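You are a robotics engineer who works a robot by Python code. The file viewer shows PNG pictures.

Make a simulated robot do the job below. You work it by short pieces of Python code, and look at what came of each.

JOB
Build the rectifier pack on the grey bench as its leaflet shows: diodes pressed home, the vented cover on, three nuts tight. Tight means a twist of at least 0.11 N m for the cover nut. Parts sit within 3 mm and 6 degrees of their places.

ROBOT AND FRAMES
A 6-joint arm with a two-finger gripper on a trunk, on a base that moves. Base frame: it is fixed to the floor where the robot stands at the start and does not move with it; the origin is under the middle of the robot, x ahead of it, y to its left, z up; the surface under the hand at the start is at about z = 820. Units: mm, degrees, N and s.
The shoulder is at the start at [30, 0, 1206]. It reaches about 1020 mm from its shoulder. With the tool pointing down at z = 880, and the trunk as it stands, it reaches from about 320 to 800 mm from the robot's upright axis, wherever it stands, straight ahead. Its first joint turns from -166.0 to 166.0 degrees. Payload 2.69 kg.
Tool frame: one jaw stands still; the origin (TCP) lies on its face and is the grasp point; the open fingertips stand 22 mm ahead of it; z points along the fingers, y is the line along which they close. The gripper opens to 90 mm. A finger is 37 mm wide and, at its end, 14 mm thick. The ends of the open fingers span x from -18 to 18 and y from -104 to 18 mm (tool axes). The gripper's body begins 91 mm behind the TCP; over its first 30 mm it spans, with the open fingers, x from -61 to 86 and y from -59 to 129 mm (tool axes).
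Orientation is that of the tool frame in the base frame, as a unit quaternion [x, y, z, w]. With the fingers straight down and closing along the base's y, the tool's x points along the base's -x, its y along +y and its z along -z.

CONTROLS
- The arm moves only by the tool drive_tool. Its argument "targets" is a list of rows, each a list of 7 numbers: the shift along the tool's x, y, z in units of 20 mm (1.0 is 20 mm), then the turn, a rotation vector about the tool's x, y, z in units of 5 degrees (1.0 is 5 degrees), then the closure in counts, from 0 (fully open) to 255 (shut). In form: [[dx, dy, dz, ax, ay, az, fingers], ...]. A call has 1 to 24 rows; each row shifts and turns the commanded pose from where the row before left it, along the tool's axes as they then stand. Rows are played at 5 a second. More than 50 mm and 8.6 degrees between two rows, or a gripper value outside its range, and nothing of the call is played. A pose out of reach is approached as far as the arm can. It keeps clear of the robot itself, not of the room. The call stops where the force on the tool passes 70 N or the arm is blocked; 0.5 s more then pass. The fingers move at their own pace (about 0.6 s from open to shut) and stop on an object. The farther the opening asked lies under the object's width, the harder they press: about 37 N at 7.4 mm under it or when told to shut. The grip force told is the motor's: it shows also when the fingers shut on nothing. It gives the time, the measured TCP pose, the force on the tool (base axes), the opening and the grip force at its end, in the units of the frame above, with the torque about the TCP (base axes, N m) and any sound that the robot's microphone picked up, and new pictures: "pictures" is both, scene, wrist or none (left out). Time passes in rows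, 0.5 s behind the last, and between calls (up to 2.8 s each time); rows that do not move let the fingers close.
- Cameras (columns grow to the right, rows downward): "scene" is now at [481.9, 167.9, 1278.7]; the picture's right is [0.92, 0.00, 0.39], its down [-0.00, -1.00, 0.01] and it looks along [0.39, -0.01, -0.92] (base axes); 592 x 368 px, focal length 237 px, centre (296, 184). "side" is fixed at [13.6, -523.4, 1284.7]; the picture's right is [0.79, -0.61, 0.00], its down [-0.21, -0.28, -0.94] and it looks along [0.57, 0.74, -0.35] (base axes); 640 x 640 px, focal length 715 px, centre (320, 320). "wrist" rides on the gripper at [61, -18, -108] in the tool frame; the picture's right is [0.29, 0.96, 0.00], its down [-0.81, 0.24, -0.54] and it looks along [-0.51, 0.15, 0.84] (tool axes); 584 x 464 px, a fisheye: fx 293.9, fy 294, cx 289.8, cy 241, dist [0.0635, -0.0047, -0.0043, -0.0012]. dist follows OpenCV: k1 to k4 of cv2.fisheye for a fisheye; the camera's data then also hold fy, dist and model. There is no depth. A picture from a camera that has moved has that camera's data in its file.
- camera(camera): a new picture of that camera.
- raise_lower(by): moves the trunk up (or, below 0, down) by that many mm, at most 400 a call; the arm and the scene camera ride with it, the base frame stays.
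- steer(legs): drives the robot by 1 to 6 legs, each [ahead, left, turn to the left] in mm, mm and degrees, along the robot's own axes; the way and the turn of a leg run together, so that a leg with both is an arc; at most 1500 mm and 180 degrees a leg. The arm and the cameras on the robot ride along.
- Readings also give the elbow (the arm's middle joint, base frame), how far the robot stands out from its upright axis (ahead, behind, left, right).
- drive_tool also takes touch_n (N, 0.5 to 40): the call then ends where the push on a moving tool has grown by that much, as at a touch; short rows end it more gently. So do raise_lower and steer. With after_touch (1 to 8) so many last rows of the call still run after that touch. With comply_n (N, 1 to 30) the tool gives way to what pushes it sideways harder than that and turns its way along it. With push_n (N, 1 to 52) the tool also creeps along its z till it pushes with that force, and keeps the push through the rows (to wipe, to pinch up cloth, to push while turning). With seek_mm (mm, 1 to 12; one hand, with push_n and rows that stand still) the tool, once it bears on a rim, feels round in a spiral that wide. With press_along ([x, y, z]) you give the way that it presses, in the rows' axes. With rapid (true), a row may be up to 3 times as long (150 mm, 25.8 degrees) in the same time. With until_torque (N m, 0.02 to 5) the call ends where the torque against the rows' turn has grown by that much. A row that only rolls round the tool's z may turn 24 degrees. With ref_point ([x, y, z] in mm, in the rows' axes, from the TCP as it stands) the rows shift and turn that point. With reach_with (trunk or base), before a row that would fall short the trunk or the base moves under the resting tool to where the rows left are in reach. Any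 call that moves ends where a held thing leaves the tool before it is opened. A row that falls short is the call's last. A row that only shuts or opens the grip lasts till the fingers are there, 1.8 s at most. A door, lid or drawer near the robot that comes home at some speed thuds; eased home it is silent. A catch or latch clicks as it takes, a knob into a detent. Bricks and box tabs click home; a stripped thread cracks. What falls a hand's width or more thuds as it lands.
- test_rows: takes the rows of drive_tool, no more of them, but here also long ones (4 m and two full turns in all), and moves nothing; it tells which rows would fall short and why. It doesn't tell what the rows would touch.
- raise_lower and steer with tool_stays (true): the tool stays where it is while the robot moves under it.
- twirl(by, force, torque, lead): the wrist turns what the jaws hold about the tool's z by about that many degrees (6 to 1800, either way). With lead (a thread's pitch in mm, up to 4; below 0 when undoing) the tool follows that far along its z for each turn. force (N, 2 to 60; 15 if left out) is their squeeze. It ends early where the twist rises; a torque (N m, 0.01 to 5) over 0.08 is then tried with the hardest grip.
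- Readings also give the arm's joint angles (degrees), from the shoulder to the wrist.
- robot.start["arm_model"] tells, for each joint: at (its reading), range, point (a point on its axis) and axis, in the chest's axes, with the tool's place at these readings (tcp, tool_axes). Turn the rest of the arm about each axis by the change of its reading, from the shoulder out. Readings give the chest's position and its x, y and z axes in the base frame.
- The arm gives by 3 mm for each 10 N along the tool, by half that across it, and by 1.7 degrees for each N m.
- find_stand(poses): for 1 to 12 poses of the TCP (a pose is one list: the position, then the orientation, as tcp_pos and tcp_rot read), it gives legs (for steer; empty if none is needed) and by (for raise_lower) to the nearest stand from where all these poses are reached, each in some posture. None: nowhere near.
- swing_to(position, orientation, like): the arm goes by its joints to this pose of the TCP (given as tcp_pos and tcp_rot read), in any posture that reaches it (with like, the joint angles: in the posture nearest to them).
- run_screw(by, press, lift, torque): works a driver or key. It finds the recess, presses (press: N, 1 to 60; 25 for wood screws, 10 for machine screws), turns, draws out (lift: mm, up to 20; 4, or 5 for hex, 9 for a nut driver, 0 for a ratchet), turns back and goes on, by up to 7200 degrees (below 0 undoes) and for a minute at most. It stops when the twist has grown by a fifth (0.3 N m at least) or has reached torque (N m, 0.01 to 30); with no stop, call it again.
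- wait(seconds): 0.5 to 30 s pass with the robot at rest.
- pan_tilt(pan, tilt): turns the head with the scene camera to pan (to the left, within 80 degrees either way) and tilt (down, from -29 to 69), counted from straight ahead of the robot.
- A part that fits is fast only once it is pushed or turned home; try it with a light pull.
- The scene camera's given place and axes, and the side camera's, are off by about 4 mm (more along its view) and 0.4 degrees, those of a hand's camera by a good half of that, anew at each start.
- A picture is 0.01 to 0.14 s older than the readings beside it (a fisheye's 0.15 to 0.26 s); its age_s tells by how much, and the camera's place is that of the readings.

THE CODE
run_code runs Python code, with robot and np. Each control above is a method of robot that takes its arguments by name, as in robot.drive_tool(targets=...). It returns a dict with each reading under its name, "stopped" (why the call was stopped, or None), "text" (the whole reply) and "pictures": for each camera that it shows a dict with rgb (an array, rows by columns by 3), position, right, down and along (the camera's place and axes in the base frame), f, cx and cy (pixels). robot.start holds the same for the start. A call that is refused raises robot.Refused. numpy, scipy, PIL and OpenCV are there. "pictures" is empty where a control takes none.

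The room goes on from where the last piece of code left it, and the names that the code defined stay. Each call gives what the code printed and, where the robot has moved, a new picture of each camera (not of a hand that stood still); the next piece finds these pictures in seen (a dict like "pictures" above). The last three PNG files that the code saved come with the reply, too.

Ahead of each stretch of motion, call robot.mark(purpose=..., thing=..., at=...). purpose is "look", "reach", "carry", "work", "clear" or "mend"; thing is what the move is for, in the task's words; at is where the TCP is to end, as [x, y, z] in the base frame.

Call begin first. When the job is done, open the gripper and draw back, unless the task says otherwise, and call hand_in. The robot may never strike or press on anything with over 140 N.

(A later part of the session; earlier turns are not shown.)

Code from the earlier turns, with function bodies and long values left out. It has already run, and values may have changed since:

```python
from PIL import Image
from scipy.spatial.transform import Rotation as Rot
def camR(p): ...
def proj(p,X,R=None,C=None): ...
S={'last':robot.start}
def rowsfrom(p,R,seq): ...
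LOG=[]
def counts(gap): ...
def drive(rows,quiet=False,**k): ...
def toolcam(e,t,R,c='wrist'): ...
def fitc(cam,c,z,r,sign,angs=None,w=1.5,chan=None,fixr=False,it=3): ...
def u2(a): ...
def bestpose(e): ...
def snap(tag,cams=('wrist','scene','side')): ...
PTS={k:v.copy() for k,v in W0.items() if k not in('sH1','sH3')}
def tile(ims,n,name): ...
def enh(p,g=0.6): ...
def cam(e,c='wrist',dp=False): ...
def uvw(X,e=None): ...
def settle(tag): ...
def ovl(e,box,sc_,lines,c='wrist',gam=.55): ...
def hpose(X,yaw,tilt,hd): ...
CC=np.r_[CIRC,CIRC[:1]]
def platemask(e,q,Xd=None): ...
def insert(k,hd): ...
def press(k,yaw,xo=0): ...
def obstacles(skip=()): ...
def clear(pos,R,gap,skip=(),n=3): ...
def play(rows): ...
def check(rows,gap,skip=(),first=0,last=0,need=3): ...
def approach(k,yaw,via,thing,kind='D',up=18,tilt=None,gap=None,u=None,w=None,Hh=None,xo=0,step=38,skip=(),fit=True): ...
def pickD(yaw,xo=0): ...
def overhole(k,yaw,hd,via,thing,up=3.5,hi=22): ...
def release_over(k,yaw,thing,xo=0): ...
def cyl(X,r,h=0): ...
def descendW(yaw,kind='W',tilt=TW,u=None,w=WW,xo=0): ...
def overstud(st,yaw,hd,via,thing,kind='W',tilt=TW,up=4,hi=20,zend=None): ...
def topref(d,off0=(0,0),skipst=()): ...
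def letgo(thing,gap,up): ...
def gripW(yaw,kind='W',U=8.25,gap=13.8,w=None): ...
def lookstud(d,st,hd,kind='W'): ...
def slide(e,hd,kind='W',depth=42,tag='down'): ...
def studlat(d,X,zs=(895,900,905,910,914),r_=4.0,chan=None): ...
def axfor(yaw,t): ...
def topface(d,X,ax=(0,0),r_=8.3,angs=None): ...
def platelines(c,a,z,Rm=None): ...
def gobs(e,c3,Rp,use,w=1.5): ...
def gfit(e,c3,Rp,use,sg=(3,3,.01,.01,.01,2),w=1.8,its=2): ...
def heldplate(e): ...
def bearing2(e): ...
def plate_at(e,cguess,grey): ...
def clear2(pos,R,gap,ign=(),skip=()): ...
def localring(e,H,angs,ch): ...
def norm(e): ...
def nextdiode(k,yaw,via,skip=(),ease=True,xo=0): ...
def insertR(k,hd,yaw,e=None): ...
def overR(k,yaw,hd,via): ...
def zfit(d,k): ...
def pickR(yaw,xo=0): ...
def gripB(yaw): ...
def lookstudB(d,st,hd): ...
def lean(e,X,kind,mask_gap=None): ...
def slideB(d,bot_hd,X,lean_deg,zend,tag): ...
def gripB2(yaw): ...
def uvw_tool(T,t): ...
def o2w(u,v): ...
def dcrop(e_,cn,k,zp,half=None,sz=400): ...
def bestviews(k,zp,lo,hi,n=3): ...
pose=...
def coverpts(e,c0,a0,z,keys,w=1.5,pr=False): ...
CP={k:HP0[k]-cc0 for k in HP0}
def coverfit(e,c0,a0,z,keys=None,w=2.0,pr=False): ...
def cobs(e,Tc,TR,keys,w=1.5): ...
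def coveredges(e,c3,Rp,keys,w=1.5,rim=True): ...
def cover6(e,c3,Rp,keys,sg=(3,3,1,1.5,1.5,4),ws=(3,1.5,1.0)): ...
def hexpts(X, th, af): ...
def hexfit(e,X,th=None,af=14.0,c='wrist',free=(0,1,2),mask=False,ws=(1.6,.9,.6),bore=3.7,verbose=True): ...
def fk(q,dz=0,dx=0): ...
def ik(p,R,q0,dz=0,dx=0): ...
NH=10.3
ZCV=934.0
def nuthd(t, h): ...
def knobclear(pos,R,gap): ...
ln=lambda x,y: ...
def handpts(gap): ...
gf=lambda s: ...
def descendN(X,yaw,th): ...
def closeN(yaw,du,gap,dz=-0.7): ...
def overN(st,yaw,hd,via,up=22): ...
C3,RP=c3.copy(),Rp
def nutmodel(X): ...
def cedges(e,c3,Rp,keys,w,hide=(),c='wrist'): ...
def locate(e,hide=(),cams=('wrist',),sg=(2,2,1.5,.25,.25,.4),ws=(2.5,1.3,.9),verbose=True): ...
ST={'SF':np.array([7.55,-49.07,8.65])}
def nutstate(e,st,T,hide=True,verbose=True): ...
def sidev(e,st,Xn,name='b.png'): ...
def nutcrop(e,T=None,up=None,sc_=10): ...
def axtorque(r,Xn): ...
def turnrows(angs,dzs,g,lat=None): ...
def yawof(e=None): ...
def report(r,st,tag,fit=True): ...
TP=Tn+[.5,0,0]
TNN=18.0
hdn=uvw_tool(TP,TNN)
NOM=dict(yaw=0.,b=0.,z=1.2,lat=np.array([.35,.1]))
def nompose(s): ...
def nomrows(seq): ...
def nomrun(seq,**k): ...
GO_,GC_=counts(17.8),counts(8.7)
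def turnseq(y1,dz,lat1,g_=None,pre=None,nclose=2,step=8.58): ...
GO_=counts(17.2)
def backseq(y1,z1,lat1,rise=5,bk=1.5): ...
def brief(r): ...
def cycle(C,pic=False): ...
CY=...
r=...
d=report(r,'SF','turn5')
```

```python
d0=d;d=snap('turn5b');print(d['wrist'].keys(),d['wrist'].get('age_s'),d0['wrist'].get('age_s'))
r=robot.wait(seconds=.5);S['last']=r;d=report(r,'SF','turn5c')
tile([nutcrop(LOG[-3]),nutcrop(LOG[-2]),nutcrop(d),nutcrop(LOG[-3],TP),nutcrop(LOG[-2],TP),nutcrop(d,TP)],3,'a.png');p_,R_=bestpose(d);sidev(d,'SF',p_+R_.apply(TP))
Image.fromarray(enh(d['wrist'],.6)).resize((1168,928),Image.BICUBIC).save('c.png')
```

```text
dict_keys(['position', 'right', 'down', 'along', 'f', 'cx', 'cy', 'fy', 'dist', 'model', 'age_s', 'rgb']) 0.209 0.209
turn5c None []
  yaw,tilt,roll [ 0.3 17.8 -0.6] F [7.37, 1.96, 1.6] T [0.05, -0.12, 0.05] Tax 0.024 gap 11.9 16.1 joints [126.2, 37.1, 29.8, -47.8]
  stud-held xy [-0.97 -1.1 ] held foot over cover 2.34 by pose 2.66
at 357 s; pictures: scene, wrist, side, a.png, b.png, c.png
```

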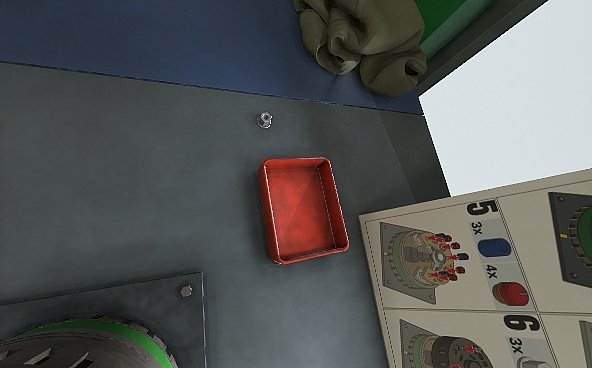

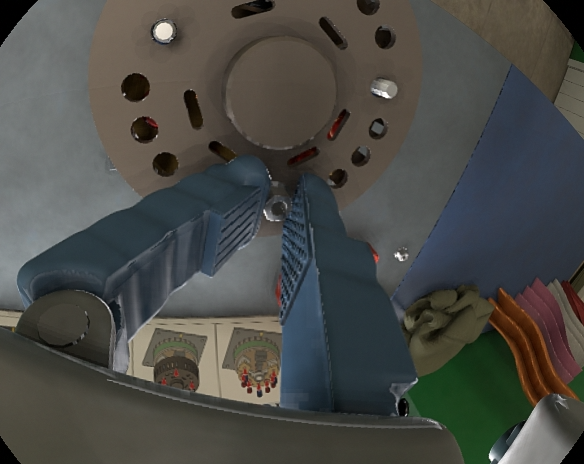

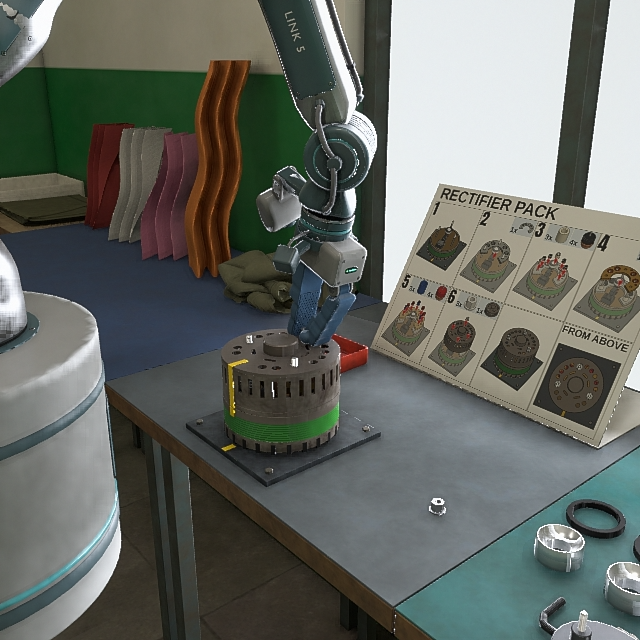

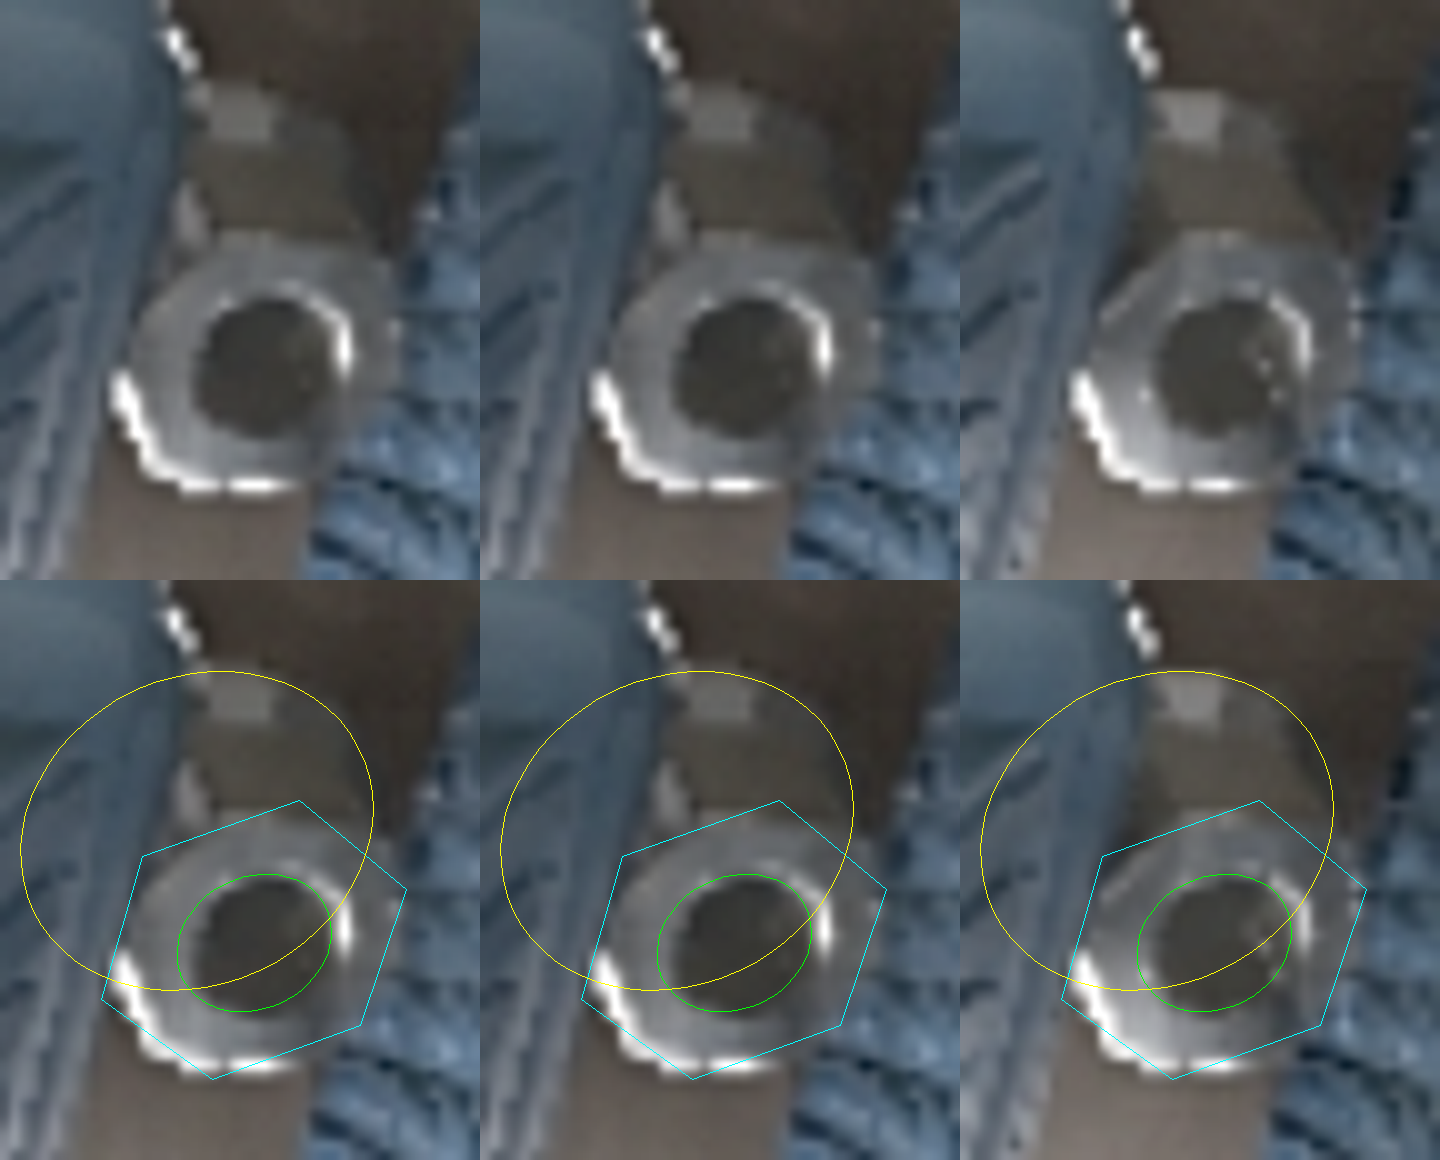

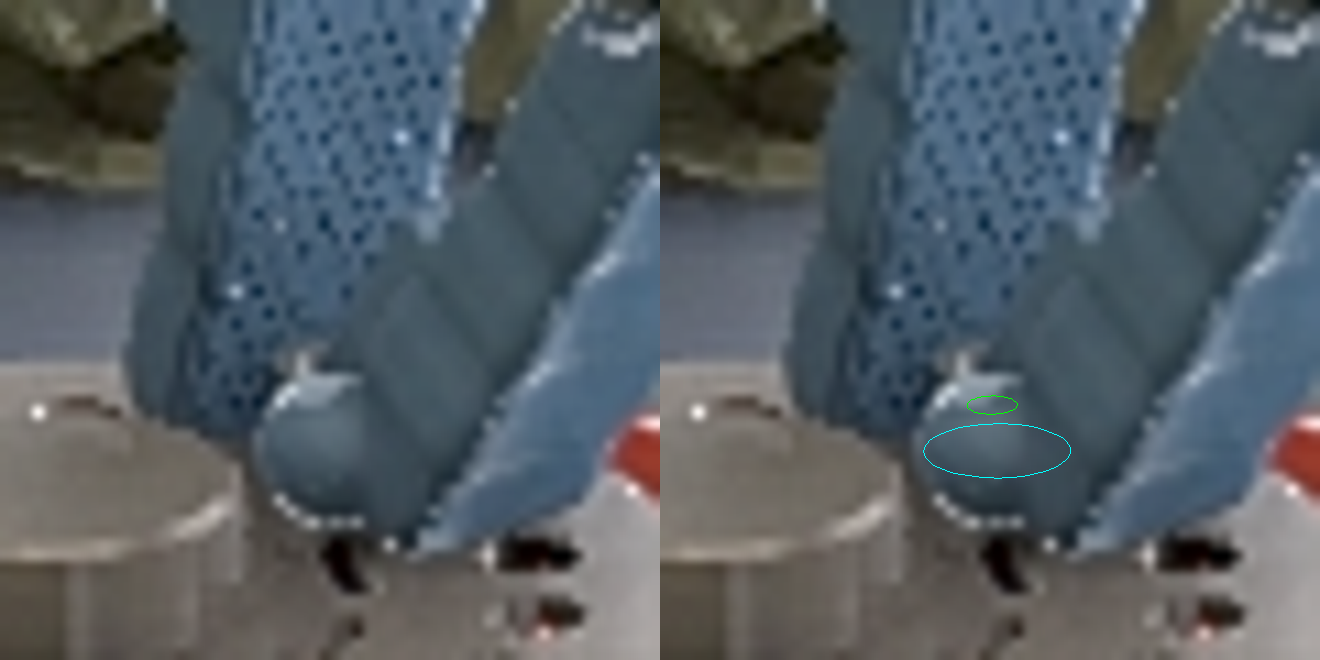

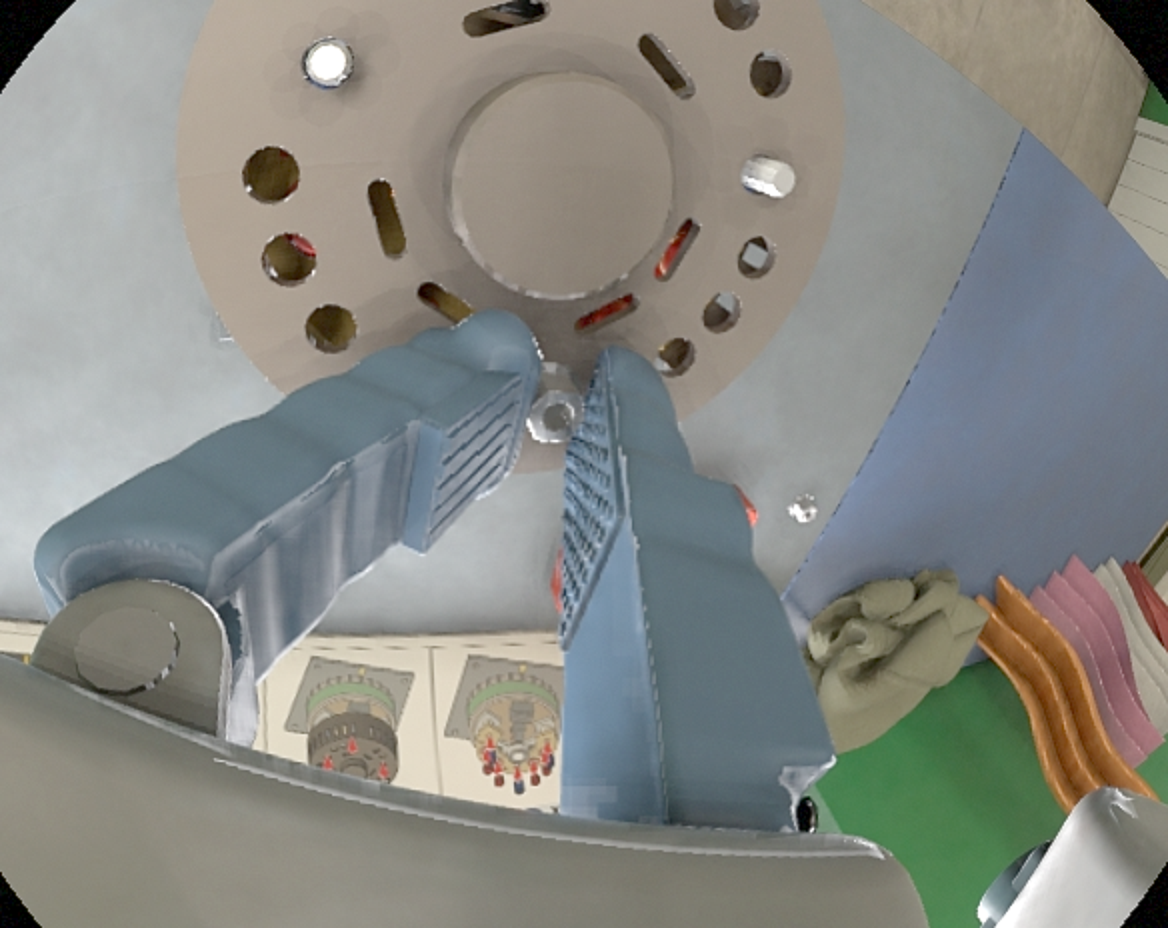

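```python
def covcam(e,hide=()):
    c3e,Rpe=locate(e,hide,verbose=False);qe=cam(e);return toolcam(e,Rpe.inv().apply(np.array(qe['position'])-c3e),Rpe.inv()*Rot.from_matrix(camR(qe)),'wrist'),c3e,Rpe
def byt(tag):return [e for e in LOG if e['tag']==tag][-1]
ims=[]
for tag in('turn60','turn205','pull','turn5c'):
    e=byt(tag);p_,R_=bestpose(e);ql,c3e,Rpe=covcam(e,[nutmodel(p_+R_.apply(TP))]);print(tag,(c3e-C3).round(2))
    for k in 'RL':
        f=fitc(ql,CP[k],8.65,2.95,0,np.arange(0,360,10),w=1.0,fixr=True);print('  ',k,(f[0]-CP[k]).round(2),round(f[2],2),f[3])
        u=proj(ql,np.r_[CP[k],5])[0].astype(int);bx=(u[0]-22,u[1]-22,u[0]+22,u[1]+22);I=ovl(e,bx,8,[c3e+Rpe.apply(np.r_[f[0],8.65]+2.95*CC),c3e+Rpe.apply(np.r_[CP[k],0]+4.85*CC)],gam=.9);ims.append(I)
    Xs=c3e+Rpe.apply(ST['SF']);Xh,th=hexfit(e,p_+R_.apply(TP),th=yawof(e)[0]-90+(30 if tag=='turn5c' else 0),af=12.9,bore=3.65,mask=True,ws=(1.2,.8,.5));C=np.array(cam(e)['position']);v=Xh-C
    t=((Xs-C)[:2]@v[:2])/(v[:2]@v[:2]);P=C+t*v;print('   nut foot over cover by ray',round(P[2]-NH-c3e[2],2),'miss',(P-Xs)[:2].round(2),'mm of height per mm',round(v[2]/np.linalg.norm(v[:2]),2))
tile(ims,4,'a.png')
```

```text
turn60 [-0.35  0.49  0.96]
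   R [-0.36  0.71] 0.19 36
   L [-0.04  0.35] 0.27 36
hex [536.88 179.35 951.27] th 53.8 af 12.9 bore 3.65 n 39 res 0.13
   nut foot over cover by ray 5.37 miss [ 0.02 -0.27] mm of height per mm -1.45
turn205 [ 0.49  0.59 -0.19]
   R [-0.39  0.63] 0.05 36
   L [0.46 0.64] 0.12 36
hex [537.14 178.9  950.3 ] th 30.5 af 12.9 bore 3.65 n 41 res 0.08
   nut foot over cover by ray 5.19 miss [ 0.29 -0.35] mm of height per mm -1.43
pull [ 0.49  0.44 -0.27]
   R [-0.39  0.6 ] 0.05 36
   L [0.39 0.52] 0.06 36
hex [537.1  178.99 950.35] th 30.3 af 12.9 bore 3.65 n 41 res 0.1
   nut foot over cover by ray 5.44 miss [ 0.23 -0.28] mm of height per mm -1.44
turn5c [ 0.19 -1.28 -0.08]
   R [ 0.64 -0.34] 0.05 36
   L [1.34 0.59] 0.14 35
hex [537.67 178.96 947.07] th 56.7 af 12.9 bore 3.65 n 32 res 0.07
   nut foot over cover by ray 4.76 miss [-0.48  0.59] mm of height per mm -1.43
at 357 s; pictures: a.png
```

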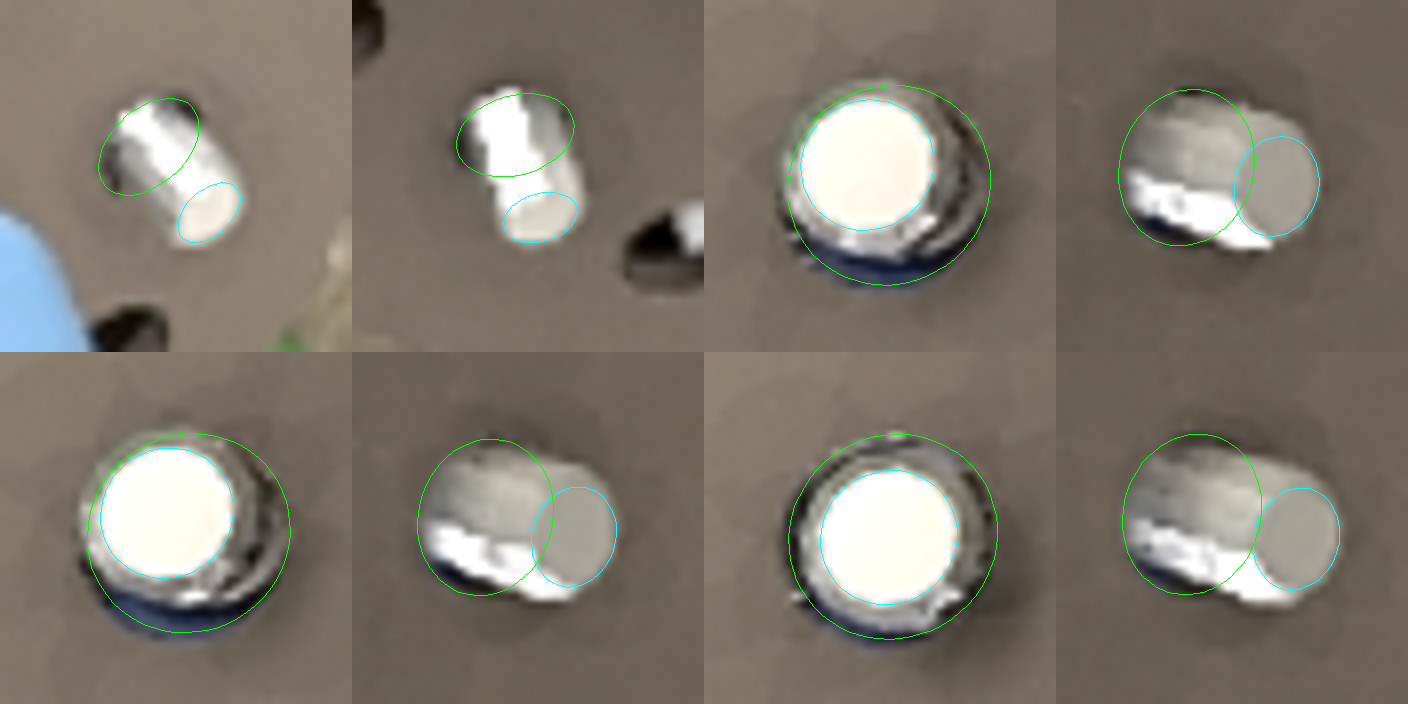

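```python
for ph in (-110,-103,-95,-60,-50,-40,-30,-20,-10,0,104,110):
    out=[]
    for foot,bk,gap,xo in[(5.9,0,13.2,0),(2.5,0,13.2,0),(1.0,0,13.2,0),(2.5+5,1.5,17.2,0),(1+5,1.5,17.2,0),(1+7,1.5,17.2,0),(1,.7,17.2,0)]:
        p_,R_=hpose(np.r_[PTS['SF'][:2],ZCV+NH+foot],103+ph,TNN,hdn*[0,1,1]+[xo,bk,0]);out.append(knobclear(p_,R_,gap))
    print(ph,out)
for tag in('turn60','turn205','pull','back1','turn2','turn5c'):
    e=byt(tag);p_,R_=bestpose(e);print(tag,e['p'],(p_+R_.apply(TP)).round(2),e['r']['chest position'])
```

```text
-110 [3.7, 2.9, 2.7, 3.7, 3.0, 3.7, 2.9]
-103 [5.8, 5.1, 4.9, 5.9, 5.6, 6.2, 5.5]
-95 [8.3, 7.7, 7.7, 8.7, 8.5, 8.9, 8.6]
-60 [4.5, 4.2, 4.2, 4.2, 4.2, 4.2, 4.0]
-50 [2.6, 2.3, 2.3, 2.2, 2.0, 2.3, 1.9]
-40 [2.2, 1.7, 1.7, 1.6, 1.3, 1.7, 1.1]
-30 [2.9, 1.8, 1.5, 2.6, 1.9, 2.7, 0.9]
-20 [3.4, 1.9, 1.6, 3.6, 2.4, 3.7, 0.9]
-10 [4.5, 2.9, 2.7, 4.4, 3.3, 4.8, 2.0]
0 [5.1, 3.6, 3.4, 4.8, 3.9, 5.2, 2.7]
104 [5.3, 4.6, 4.5, 5.4, 5.0, 5.6, 5.0]
110 [3.5, 2.8, 2.7, 3.4, 3.0, 3.5, 2.8]
turn60 [534.4 178.2 964.1] [536.61 179.15 951.27] [91.9, 210.7, 1206.3]
turn205 [537.2 182.2 964. ] [537.06 179.34 950.3 ] [94.1, 209.4, 1206.5]
pull [537.2 182.2 964.1] [536.99 179.35 950.35] [94.1, 209.2, 1206.5]
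back1 [536.6 175.2 965.9] [537.3  178.23 951.15] [93.1, 210.0, 1205.5]
turn2 [537.1 183.6 962.5] [537.23 179.79 949.18] [93.0, 209.5, 1205.5]
turn5c [538.2 181.1 960.9] [537.52 178.56 947.07] [93.5, 209.2, 1205.7]
at 357 s; pictures: none, as the robot has not moved
```

```python
def backseq(y1,z1,lat1,rise=9.5,step=10.8,close=None):
    y0=NOM['yaw'];n=int(np.ceil(abs(y1-y0)/step));z0=NOM['z'];l0=NOM['lat'];seq=[({},GO_),(dict(b=1.2,z=max(z0,z1)+4),GO_)]
    for i in range(1,n+1):
        zz=min(rise,4.6+2.2*i,3+2.5*(n-i));seq.append((dict(yaw=y0+(y1-y0)*i/n,b=1.2,z=z1+zz,lat=l0+(lat1-l0)*i/n),GO_))
    return seq+[(dict(b=.7,z=z1),GO_)]+([({},close)] if close is not None else [])
def turnseq(y1,dz,lat1,step=8.58):
    y0=NOM['yaw'];n=int(np.ceil(abs(y1-y0)/step));z0=NOM['z'];l0=NOM['lat'];g_=S['g']
    return [(dict(yaw=y0+(y1-y0)*i/n,b=0.,z=z0-dz*i/n,lat=l0+(lat1-l0)*i/n),g_) for i in range(1,n+1)]
def nutlook(e,st,th=None,show=True):
    """nut height and hex turn against the jaws"""
    p_,R_=bestpose(e);Xn=p_+R_.apply(TP);c3e,Rpe=locate(e,[nutmodel(Xn)],verbose=False);Xs=c3e+Rpe.apply(ST[st]);yw=yawof(e)[0]
    Xh,th=hexfit(e,Xn,th=th,af=12.9,bore=3.65,mask=True,ws=(1.2,.8,.5),verbose=False);C=np.array(cam(e)['position']);v=Xh-C;t=((Xs-C)[:2]@v[:2])/(v[:2]@v[:2]);P=C+t*v
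    off=(th-(yw-90)+30)%60-30;print('  nut foot over cover',round(P[2]-NH-c3e[2],2),'miss',round(float(np.linalg.norm((P-Xs)[:2])),2),'| hand foot',round(Xn[2]-NH-c3e[2],2),'| stud in hand',(uvw(Xs,e)[:2]-hdn[:2]).round(2),'| hex off',round(off,1));return P[2]-NH-c3e[2],off
ST['SF']=np.array([9.0,-49.4,8.65])
r=nomrun(backseq(206.7,-2.7,np.array([.4,.2]),step=10.9)+[({},GO_)],rapid=True);print(brief(r),r['joint angles'])
d=settle('back5');nutlook(d,'SF');tile([nutcrop(d),nutcrop(d,TP),S['im'].resize((480,580))],3,'a.png');p_,R_=bestpose(d);sidev(d,'SF',p_+R_.apply(TP))
```

```text
None F [0.9, -2.7, 3.2] Tz -0.02 gap 16.7 0.1N z 960.4  [-4.6, 30.3, 0.0, 133.8, -64.2, 18.7, -140.7]
  nut foot over cover 2.64 miss 0.13 | hand foot 1.71 | stud in hand [1.7  1.15] | hex off 13.8
at 363 s; pictures: scene, wrist, side, a.png, b.png
```

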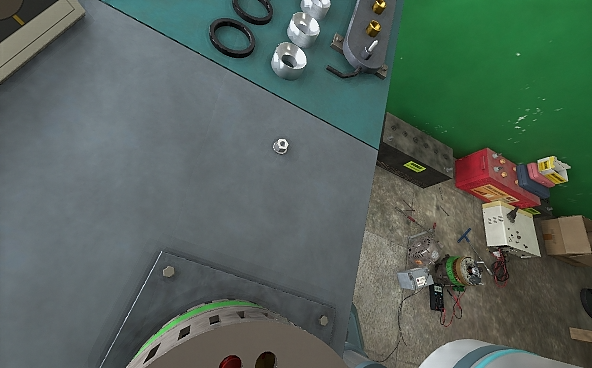

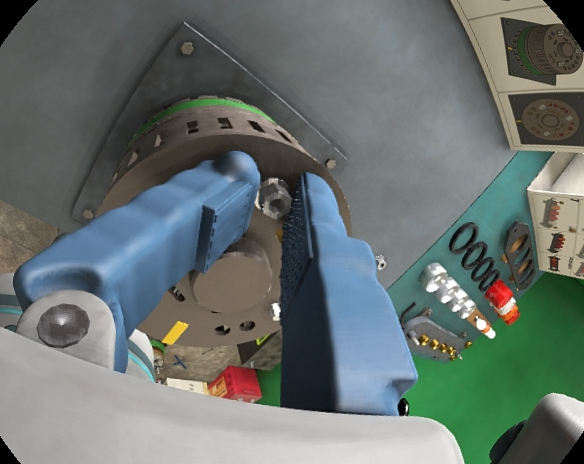

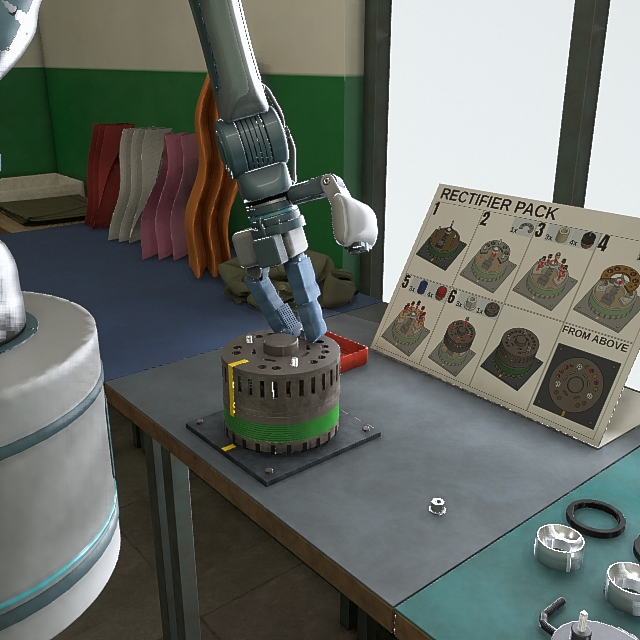

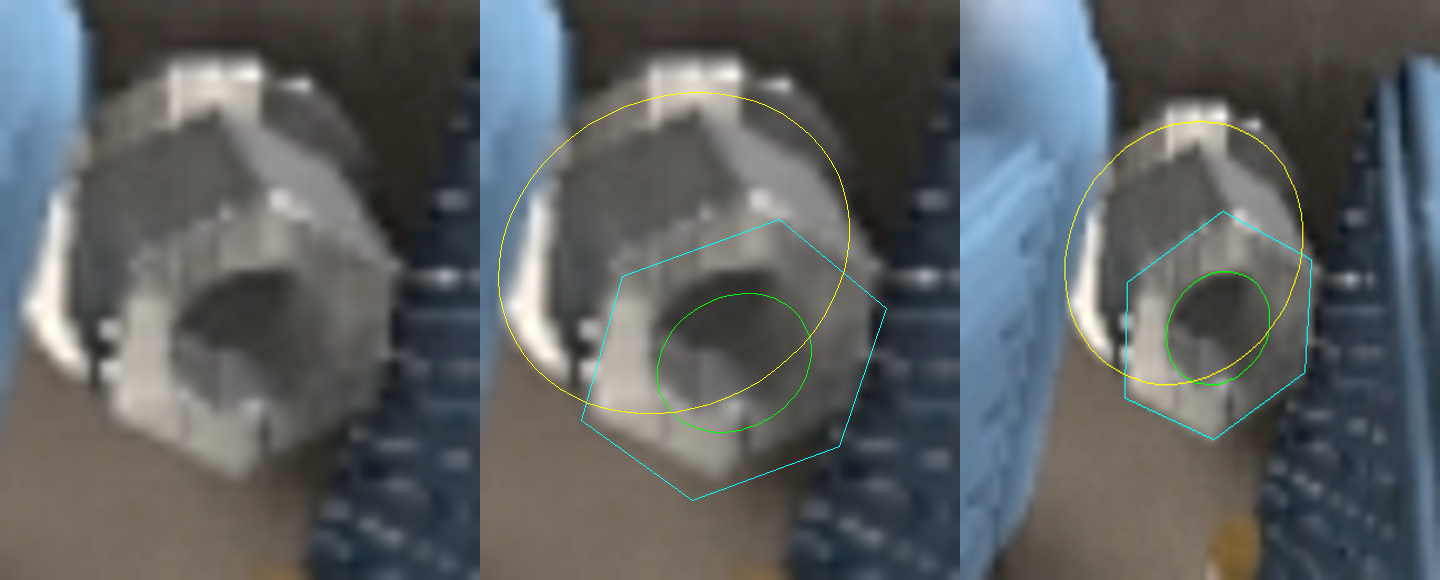

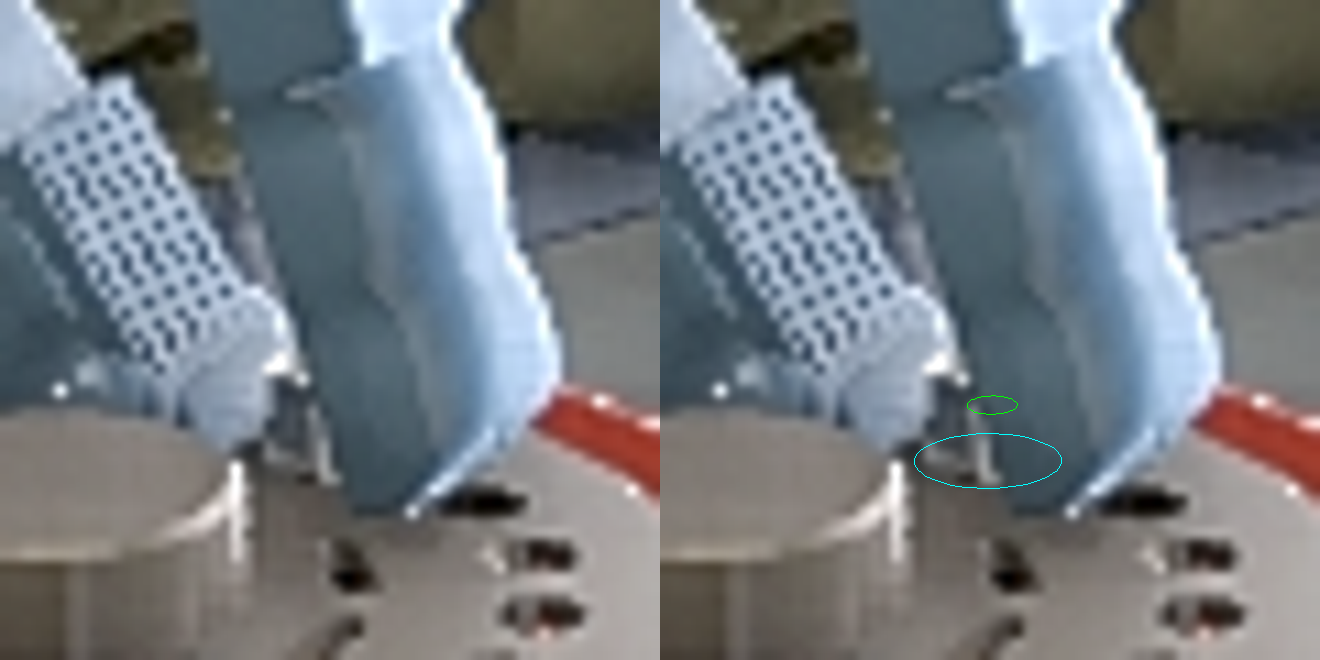

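```python
def nompose(s):return hpose(np.r_[s['lat'],s['z']],s['yaw'],TNN,hdn+[s.get('xo',0),s['b'],0])
def repivot(dx):
    NOM['lat']=NOM['lat']+dx*u2(NOM['yaw']+180)[:2];NOM['xo']=NOM.get('xo',0)+dx
repivot(1.5);print(NOM)
def turnseq(y1,z1,lat1,g_,step=8.58,y0=None,z0=None,l0=None):
    y0=NOM['yaw'] if y0 is None else y0;n=int(np.ceil(abs(y1-y0)/step));z0=NOM['z'] if z0 is None else z0;l0=NOM['lat'] if l0 is None else l0
    return [(dict(yaw=y0+(y1-y0)*i/n,b=0.,z=z0+(z1-z0)*i/n,lat=l0+(lat1-l0)*i/n),g_) for i in range(1,n+1)]
r=nomrun([({},GC_)]+turnseq(9.5,-2.3,np.array([2.0,.5]),GC_,z0=-2.1),until_torque=.1);print(brief(r))
d=settle('turn6');print(brief(S['last']));nutlook(d,'SF');tile([nutcrop(d),nutcrop(d,TP),S['im'].resize((480,580))],3,'a.png')
```

```text
{'yaw': 206.7, 'b': 0.7, 'z': -2.7, 'lat': array([1.74, 0.87]), 'xo': 1.5}
None F [6.1, -1.2, 2.9] Tz 0.06 gap 12.2 14.1N z 961.5 
None F [5.71, -0.94, 2.36] Tz 0.04 gap 11.9 14.5N z 961.5 
  nut foot over cover 2.76 miss 0.07 | hand foot 2.46 | stud in hand [ 1.58 -0.49] | hex off 10.7
at 369 s; pictures: scene, wrist, side, a.png
```

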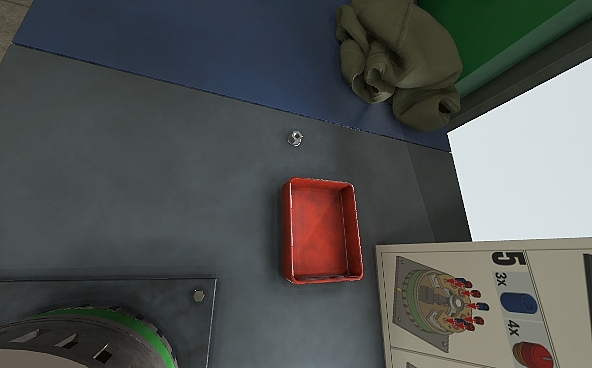

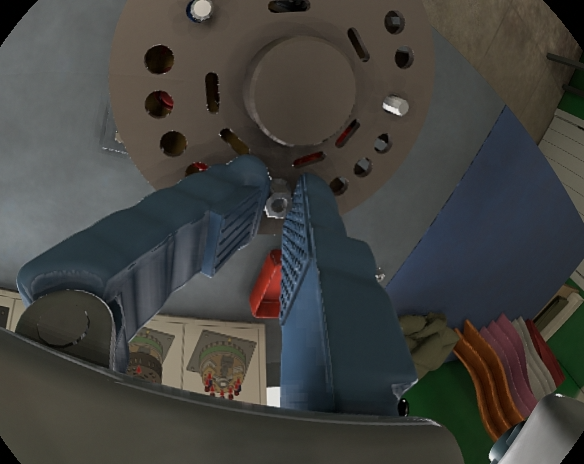

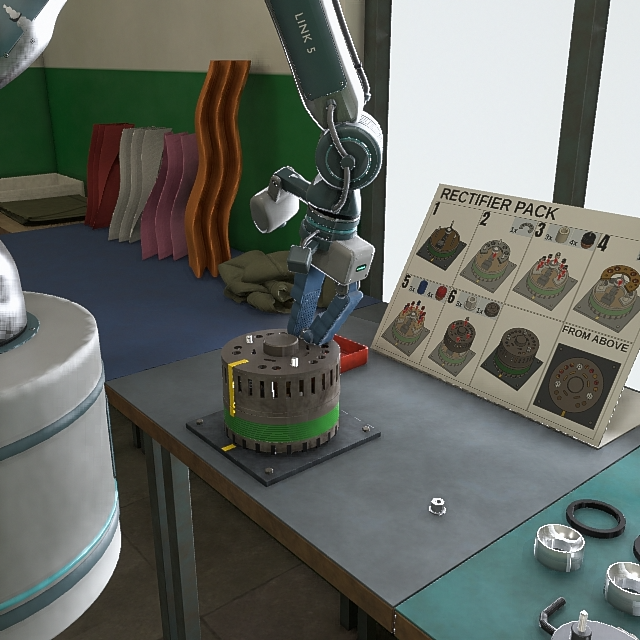

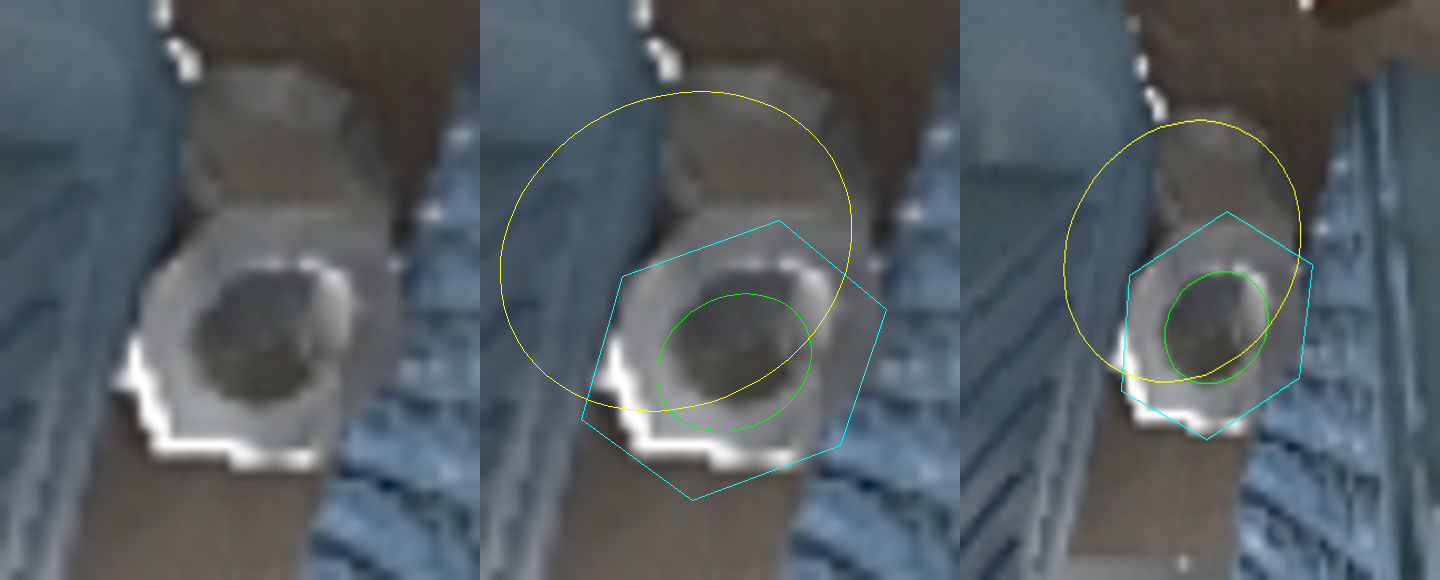

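```python
SC={'R':np.array([-47.03,16.56])+[-.39,.61],'L':np.array([48.23,12.65])+[.42,.58],'F':np.array([7.55,-49.07])}
def studframe(e):
    p_,R_=bestpose(e);ql,c3e,Rpe=covcam(e,[nutmodel(p_+R_.apply(TP))]);A=[];B=[]
    for k in 'RL':
        c0=CP[k]+S.get('sh'+k,np.zeros(2))
        try:f=fitc(ql,c0,8.65,2.95,0,np.arange(0,360,10),w=1.0,fixr=True)
        except Exception:continue
        print('  ',k,(f[0]-CP[k]).round(2),round(f[2],2),f[3]);A.append(SC[k]);B.append(f[0])
    A=np.array(A);B=np.array(B);a=A[1]-A[0];b_=B[1]-B[0];t=np.arctan2(b_[1],b_[0])-np.arctan2(a[1],a[0]);M=np.array([[np.cos(t),-np.sin(t)],[np.sin(t),np.cos(t)]])
    return c3e,Rpe,np.r_[M@(SC['F']-A.mean(0))+B.mean(0),8.65]
ims=[]
for tag,th0,sh in(('pull',30,(0,.6)),('turn5c',57,(1,0)),('turn6',10,(1,0))):
    e=byt(tag);S['shR']=S['shL']=np.array(sh);c3e,Rpe,F_=studframe(e);Xs=c3e+Rpe.apply(F_);p_,R_=bestpose(e);X0=p_+R_.apply(TP+([1.4,.4,0] if tag=='turn6' else 0))
    Xh,th=hexfit(e,X0,th=th0,af=12.9,bore=3.65,mask=False,ws=(.8,.6,.5));C=np.array(cam(e)['position']);v=Xh-C;t=((Xs-C)[:2]@v[:2])/(v[:2]@v[:2]);P=C+t*v
    print(tag,F_.round(2),'foot',round(P[2]-NH-c3e[2],2),'miss',(P-Xs)[:2].round(2));ims.append(ovl(e,(252,172,300,230),10,[hexpts(P,th,12.9),P+3.65*CC,P+8.8*CC-[0,0,NH]],gam=.8))
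tile(ims,3,'a.png')
```

```text
R [-0.39  0.6 ] 0.05 36
   L [0.4  0.53] 0.05 36
hex [537.08 179.11 950.35] th 29.8 af 12.9 bore 3.65 n 65 res 0.11
pull [  7.52 -49.1    8.65] foot 5.53 miss [ 0.13 -0.16]
   R [ 0.65 -0.34] 0.05 36
   L [1.33 0.55] 0.14 36
hex [537.69 178.9  947.07] th 59.7 af 12.9 bore 3.65 n 62 res 0.13
turn5c [  9.13 -49.49   8.65] foot 2.93 miss [ 0.21 -0.26]
   R [ 0.7  -0.29] 0.05 36
   L [1.4 0.5] 0.11 35
hex [538.03 179.43 947.15] th 8.3 af 12.9 bore 3.65 n 61 res 0.11
turn6 [  9.13 -49.49   8.65] foot 2.24 miss [ 0.29 -0.24]
at 369 s; pictures: a.png
```

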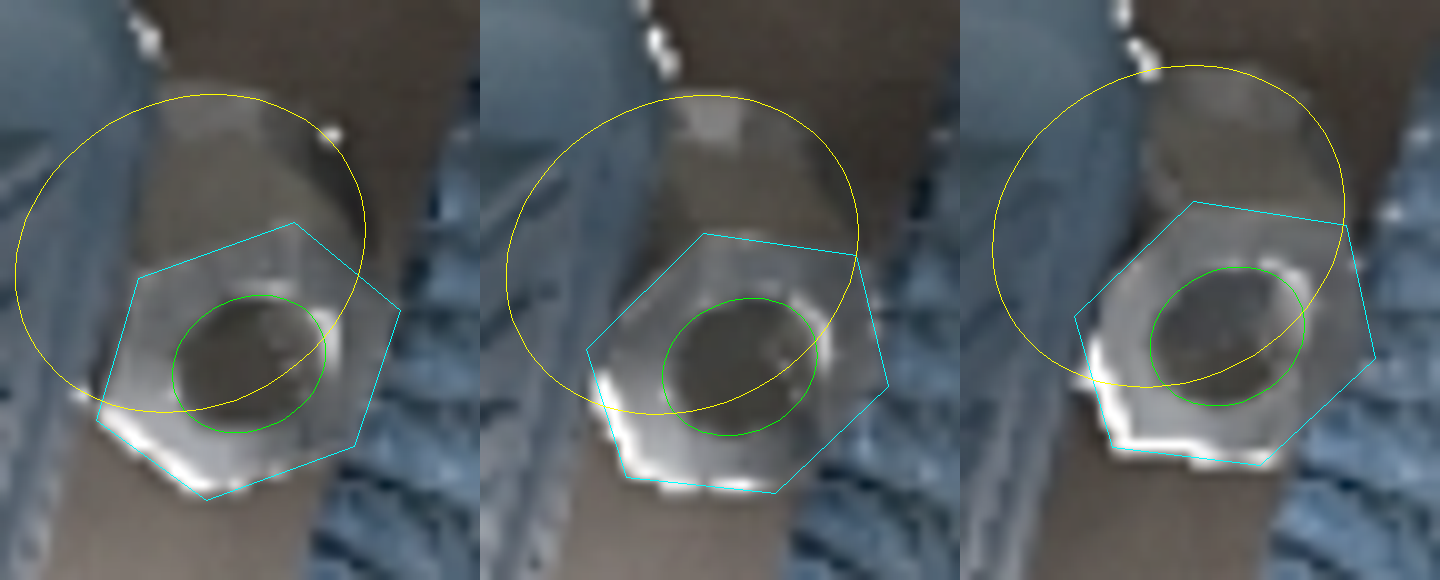

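```python
GO_=counts(18.5);ST['SF']=np.array([9.13,-49.49,8.65])
def swingback(C,r):
    F=np.array(r.get('mean force',r['contact_force']));y0=NOM['yaw'];y1=C['y0'];n=int(np.ceil(abs(y1-y0)/10.8));g_=S['g']
    l0=NOM['lat']+(.15*F[:2] if np.linalg.norm(F[:2])>3.5 else 0);z1=max(C['foot'],C['zmin']);l1=l0-C['lat1']+NOM.get('xo',0)*0;seq=[(dict(lat=l0),g_)] if np.linalg.norm(F[:2])>3.5 else []
    seq+=[({},GO_),(dict(b=1.5,z=max(NOM['z'],z1)+4),GO_)];xo=NOM.get('xo',0)
    for i in range(1,n+1):seq.append((dict(yaw=y0+(y1-y0)*i/n,b=1.6,z=z1+min(9.5,4.6+2.2*i,4+2*(n-i)),lat=l0+(l1-l0)*i/n,xo=xo*(1-i/n)),GO_))
    return nomrun(seq+[({},GO_)]*2,rapid=True)
def reref(C,tag='hover'):
    e=snap(tag);p_,R_=bestpose(e);Xn=p_+R_.apply(TP);c3e,Rpe=locate(e,[nutmodel(Xn-[0,0,4])],verbose=False);Xs=c3e+Rpe.apply(ST[C['st']]);yw=yawof(e)[0]
    Xh,th=hexfit(e,np.r_[Xs[:2],c3e[2]+C['foot']+NH],af=12.9,bore=3.65,mask=True,ws=(1.2,.8,.5),verbose=False);dis=(Xh-Xs)[:2];X=Xs.copy()
    if np.linalg.norm(dis)<1.6:X[:2]+=.6*dis
    a=uvw(X,e)[:2]-hdn[:2];old=dict(NOM);NOM['xo']=0.;NOM['lat']=-(a[0]*u2(NOM['yaw']+180)+(a[1]-NOM['b'])*u2(NOM['yaw']-90))[:2];NOM['z']=Xn[2]-NH-c3e[2]
    print('  hover: lat',NOM['lat'].round(2),'was',old['lat'].round(2),'z',round(NOM['z'],2),'was',round(old['z'],2),'nut-stud',dis.round(2),'hex off',round((th-yw+90+30)%60-30),'pose',np.round(yawof(e),1));return e
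def gripturn(C,g_=None,y1=None,step=8.58,**k):
    g_=GC_ if g_ is None else g_;y1=C['y1'] if y1 is None else y1;zs=max(C['foot']+C['dz'],C['zmin']);foot=C['foot']-1.27*abs(NOM['yaw']-y1)/360;ze=max(foot+C['dz'],C['zmin'])+C.get('dz1',0);l0=np.zeros(2);fr=abs(NOM['yaw']-y1)/abs(C['y0']-C['y1'])
    seq=[(dict(lat=l0,z=zs+.5,b=1.5),GO_),(dict(z=zs,b=.4),GO_),({},g_)]+turnseq(y1,ze,C['lat1']*fr,g_,step,z0=zs,l0=l0)
    r=nomrun(seq,until_torque=k.get('tq',C['tq']));C['n']+=1;print(' turn',C['n'],brief(r))
    if not r['stopped']:C['foot']=foot
    return r
def cycles(C,n):
    r=S['last']
    for i in range(n):
        r=swingback(C,r)
        if r['stopped'] or np.linalg.norm(r['contact_force'])>4:print('back',brief(r));return r
        reref(C);r=gripturn(C);F=np.array(r['contact_force'])
        if r['stopped'] or np.linalg.norm(F)>10 or r['wrist_torque'][2]>.09:return r
        C['lat1']=C['lat1']+.08*F[:2]
    return r
CY=dict(st='SF',y0=189.5,y1=9.5,foot=2.24,zmin=1.0,dz=0.,lat1=np.array([1.1,0.]),tq=.1,n=6)
NOM['z']=1.75;NOM['lat']=np.array([.25,.1])
r=cycles(CY,2);print(CY,NOM)
tile([nutcrop(LOG[-2],TP),nutcrop(LOG[-1],TP),S['im'].resize((480,580))],3,'a.png')
```

```text
hover: lat [-1.03  0.49] was [ 0.01 -0.04] z 5.96 was 6.24 nut-stud [ 0.33 -0.22] hex off 26 pose [189.9  17.9   0.2]
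 turn 7 None F [3.1, 1.0, -0.2] Tz 0.01 gap 11.8 12.5N z 960.0 
  hover: lat [-1.1  -0.06] was [-0.25 -0.08] z 5.73 was 5.61 nut-stud [ 0.6  -0.22] hex off -29 pose [189.7  18.    0.1]
 turn 8 None F [-1.9, 2.0, 2.2] Tz 0.03 gap 11.4 12.6N z 959.6 
{'st': 'SF', 'y0': 189.5, 'y1': 9.5, 'foot': 0.9700000000000002, 'zmin': 1.0, 'dz': 0.0, 'lat1': array([1.2 , 0.24]), 'tq': 0.1, 'n': 8} {'yaw': 9.5, 'b': 0.0, 'z': 1.0, 'lat': array([1.35, 0.08]), 'xo': 0.0}
at 390 s; pictures: scene, wrist, side, a.png
```

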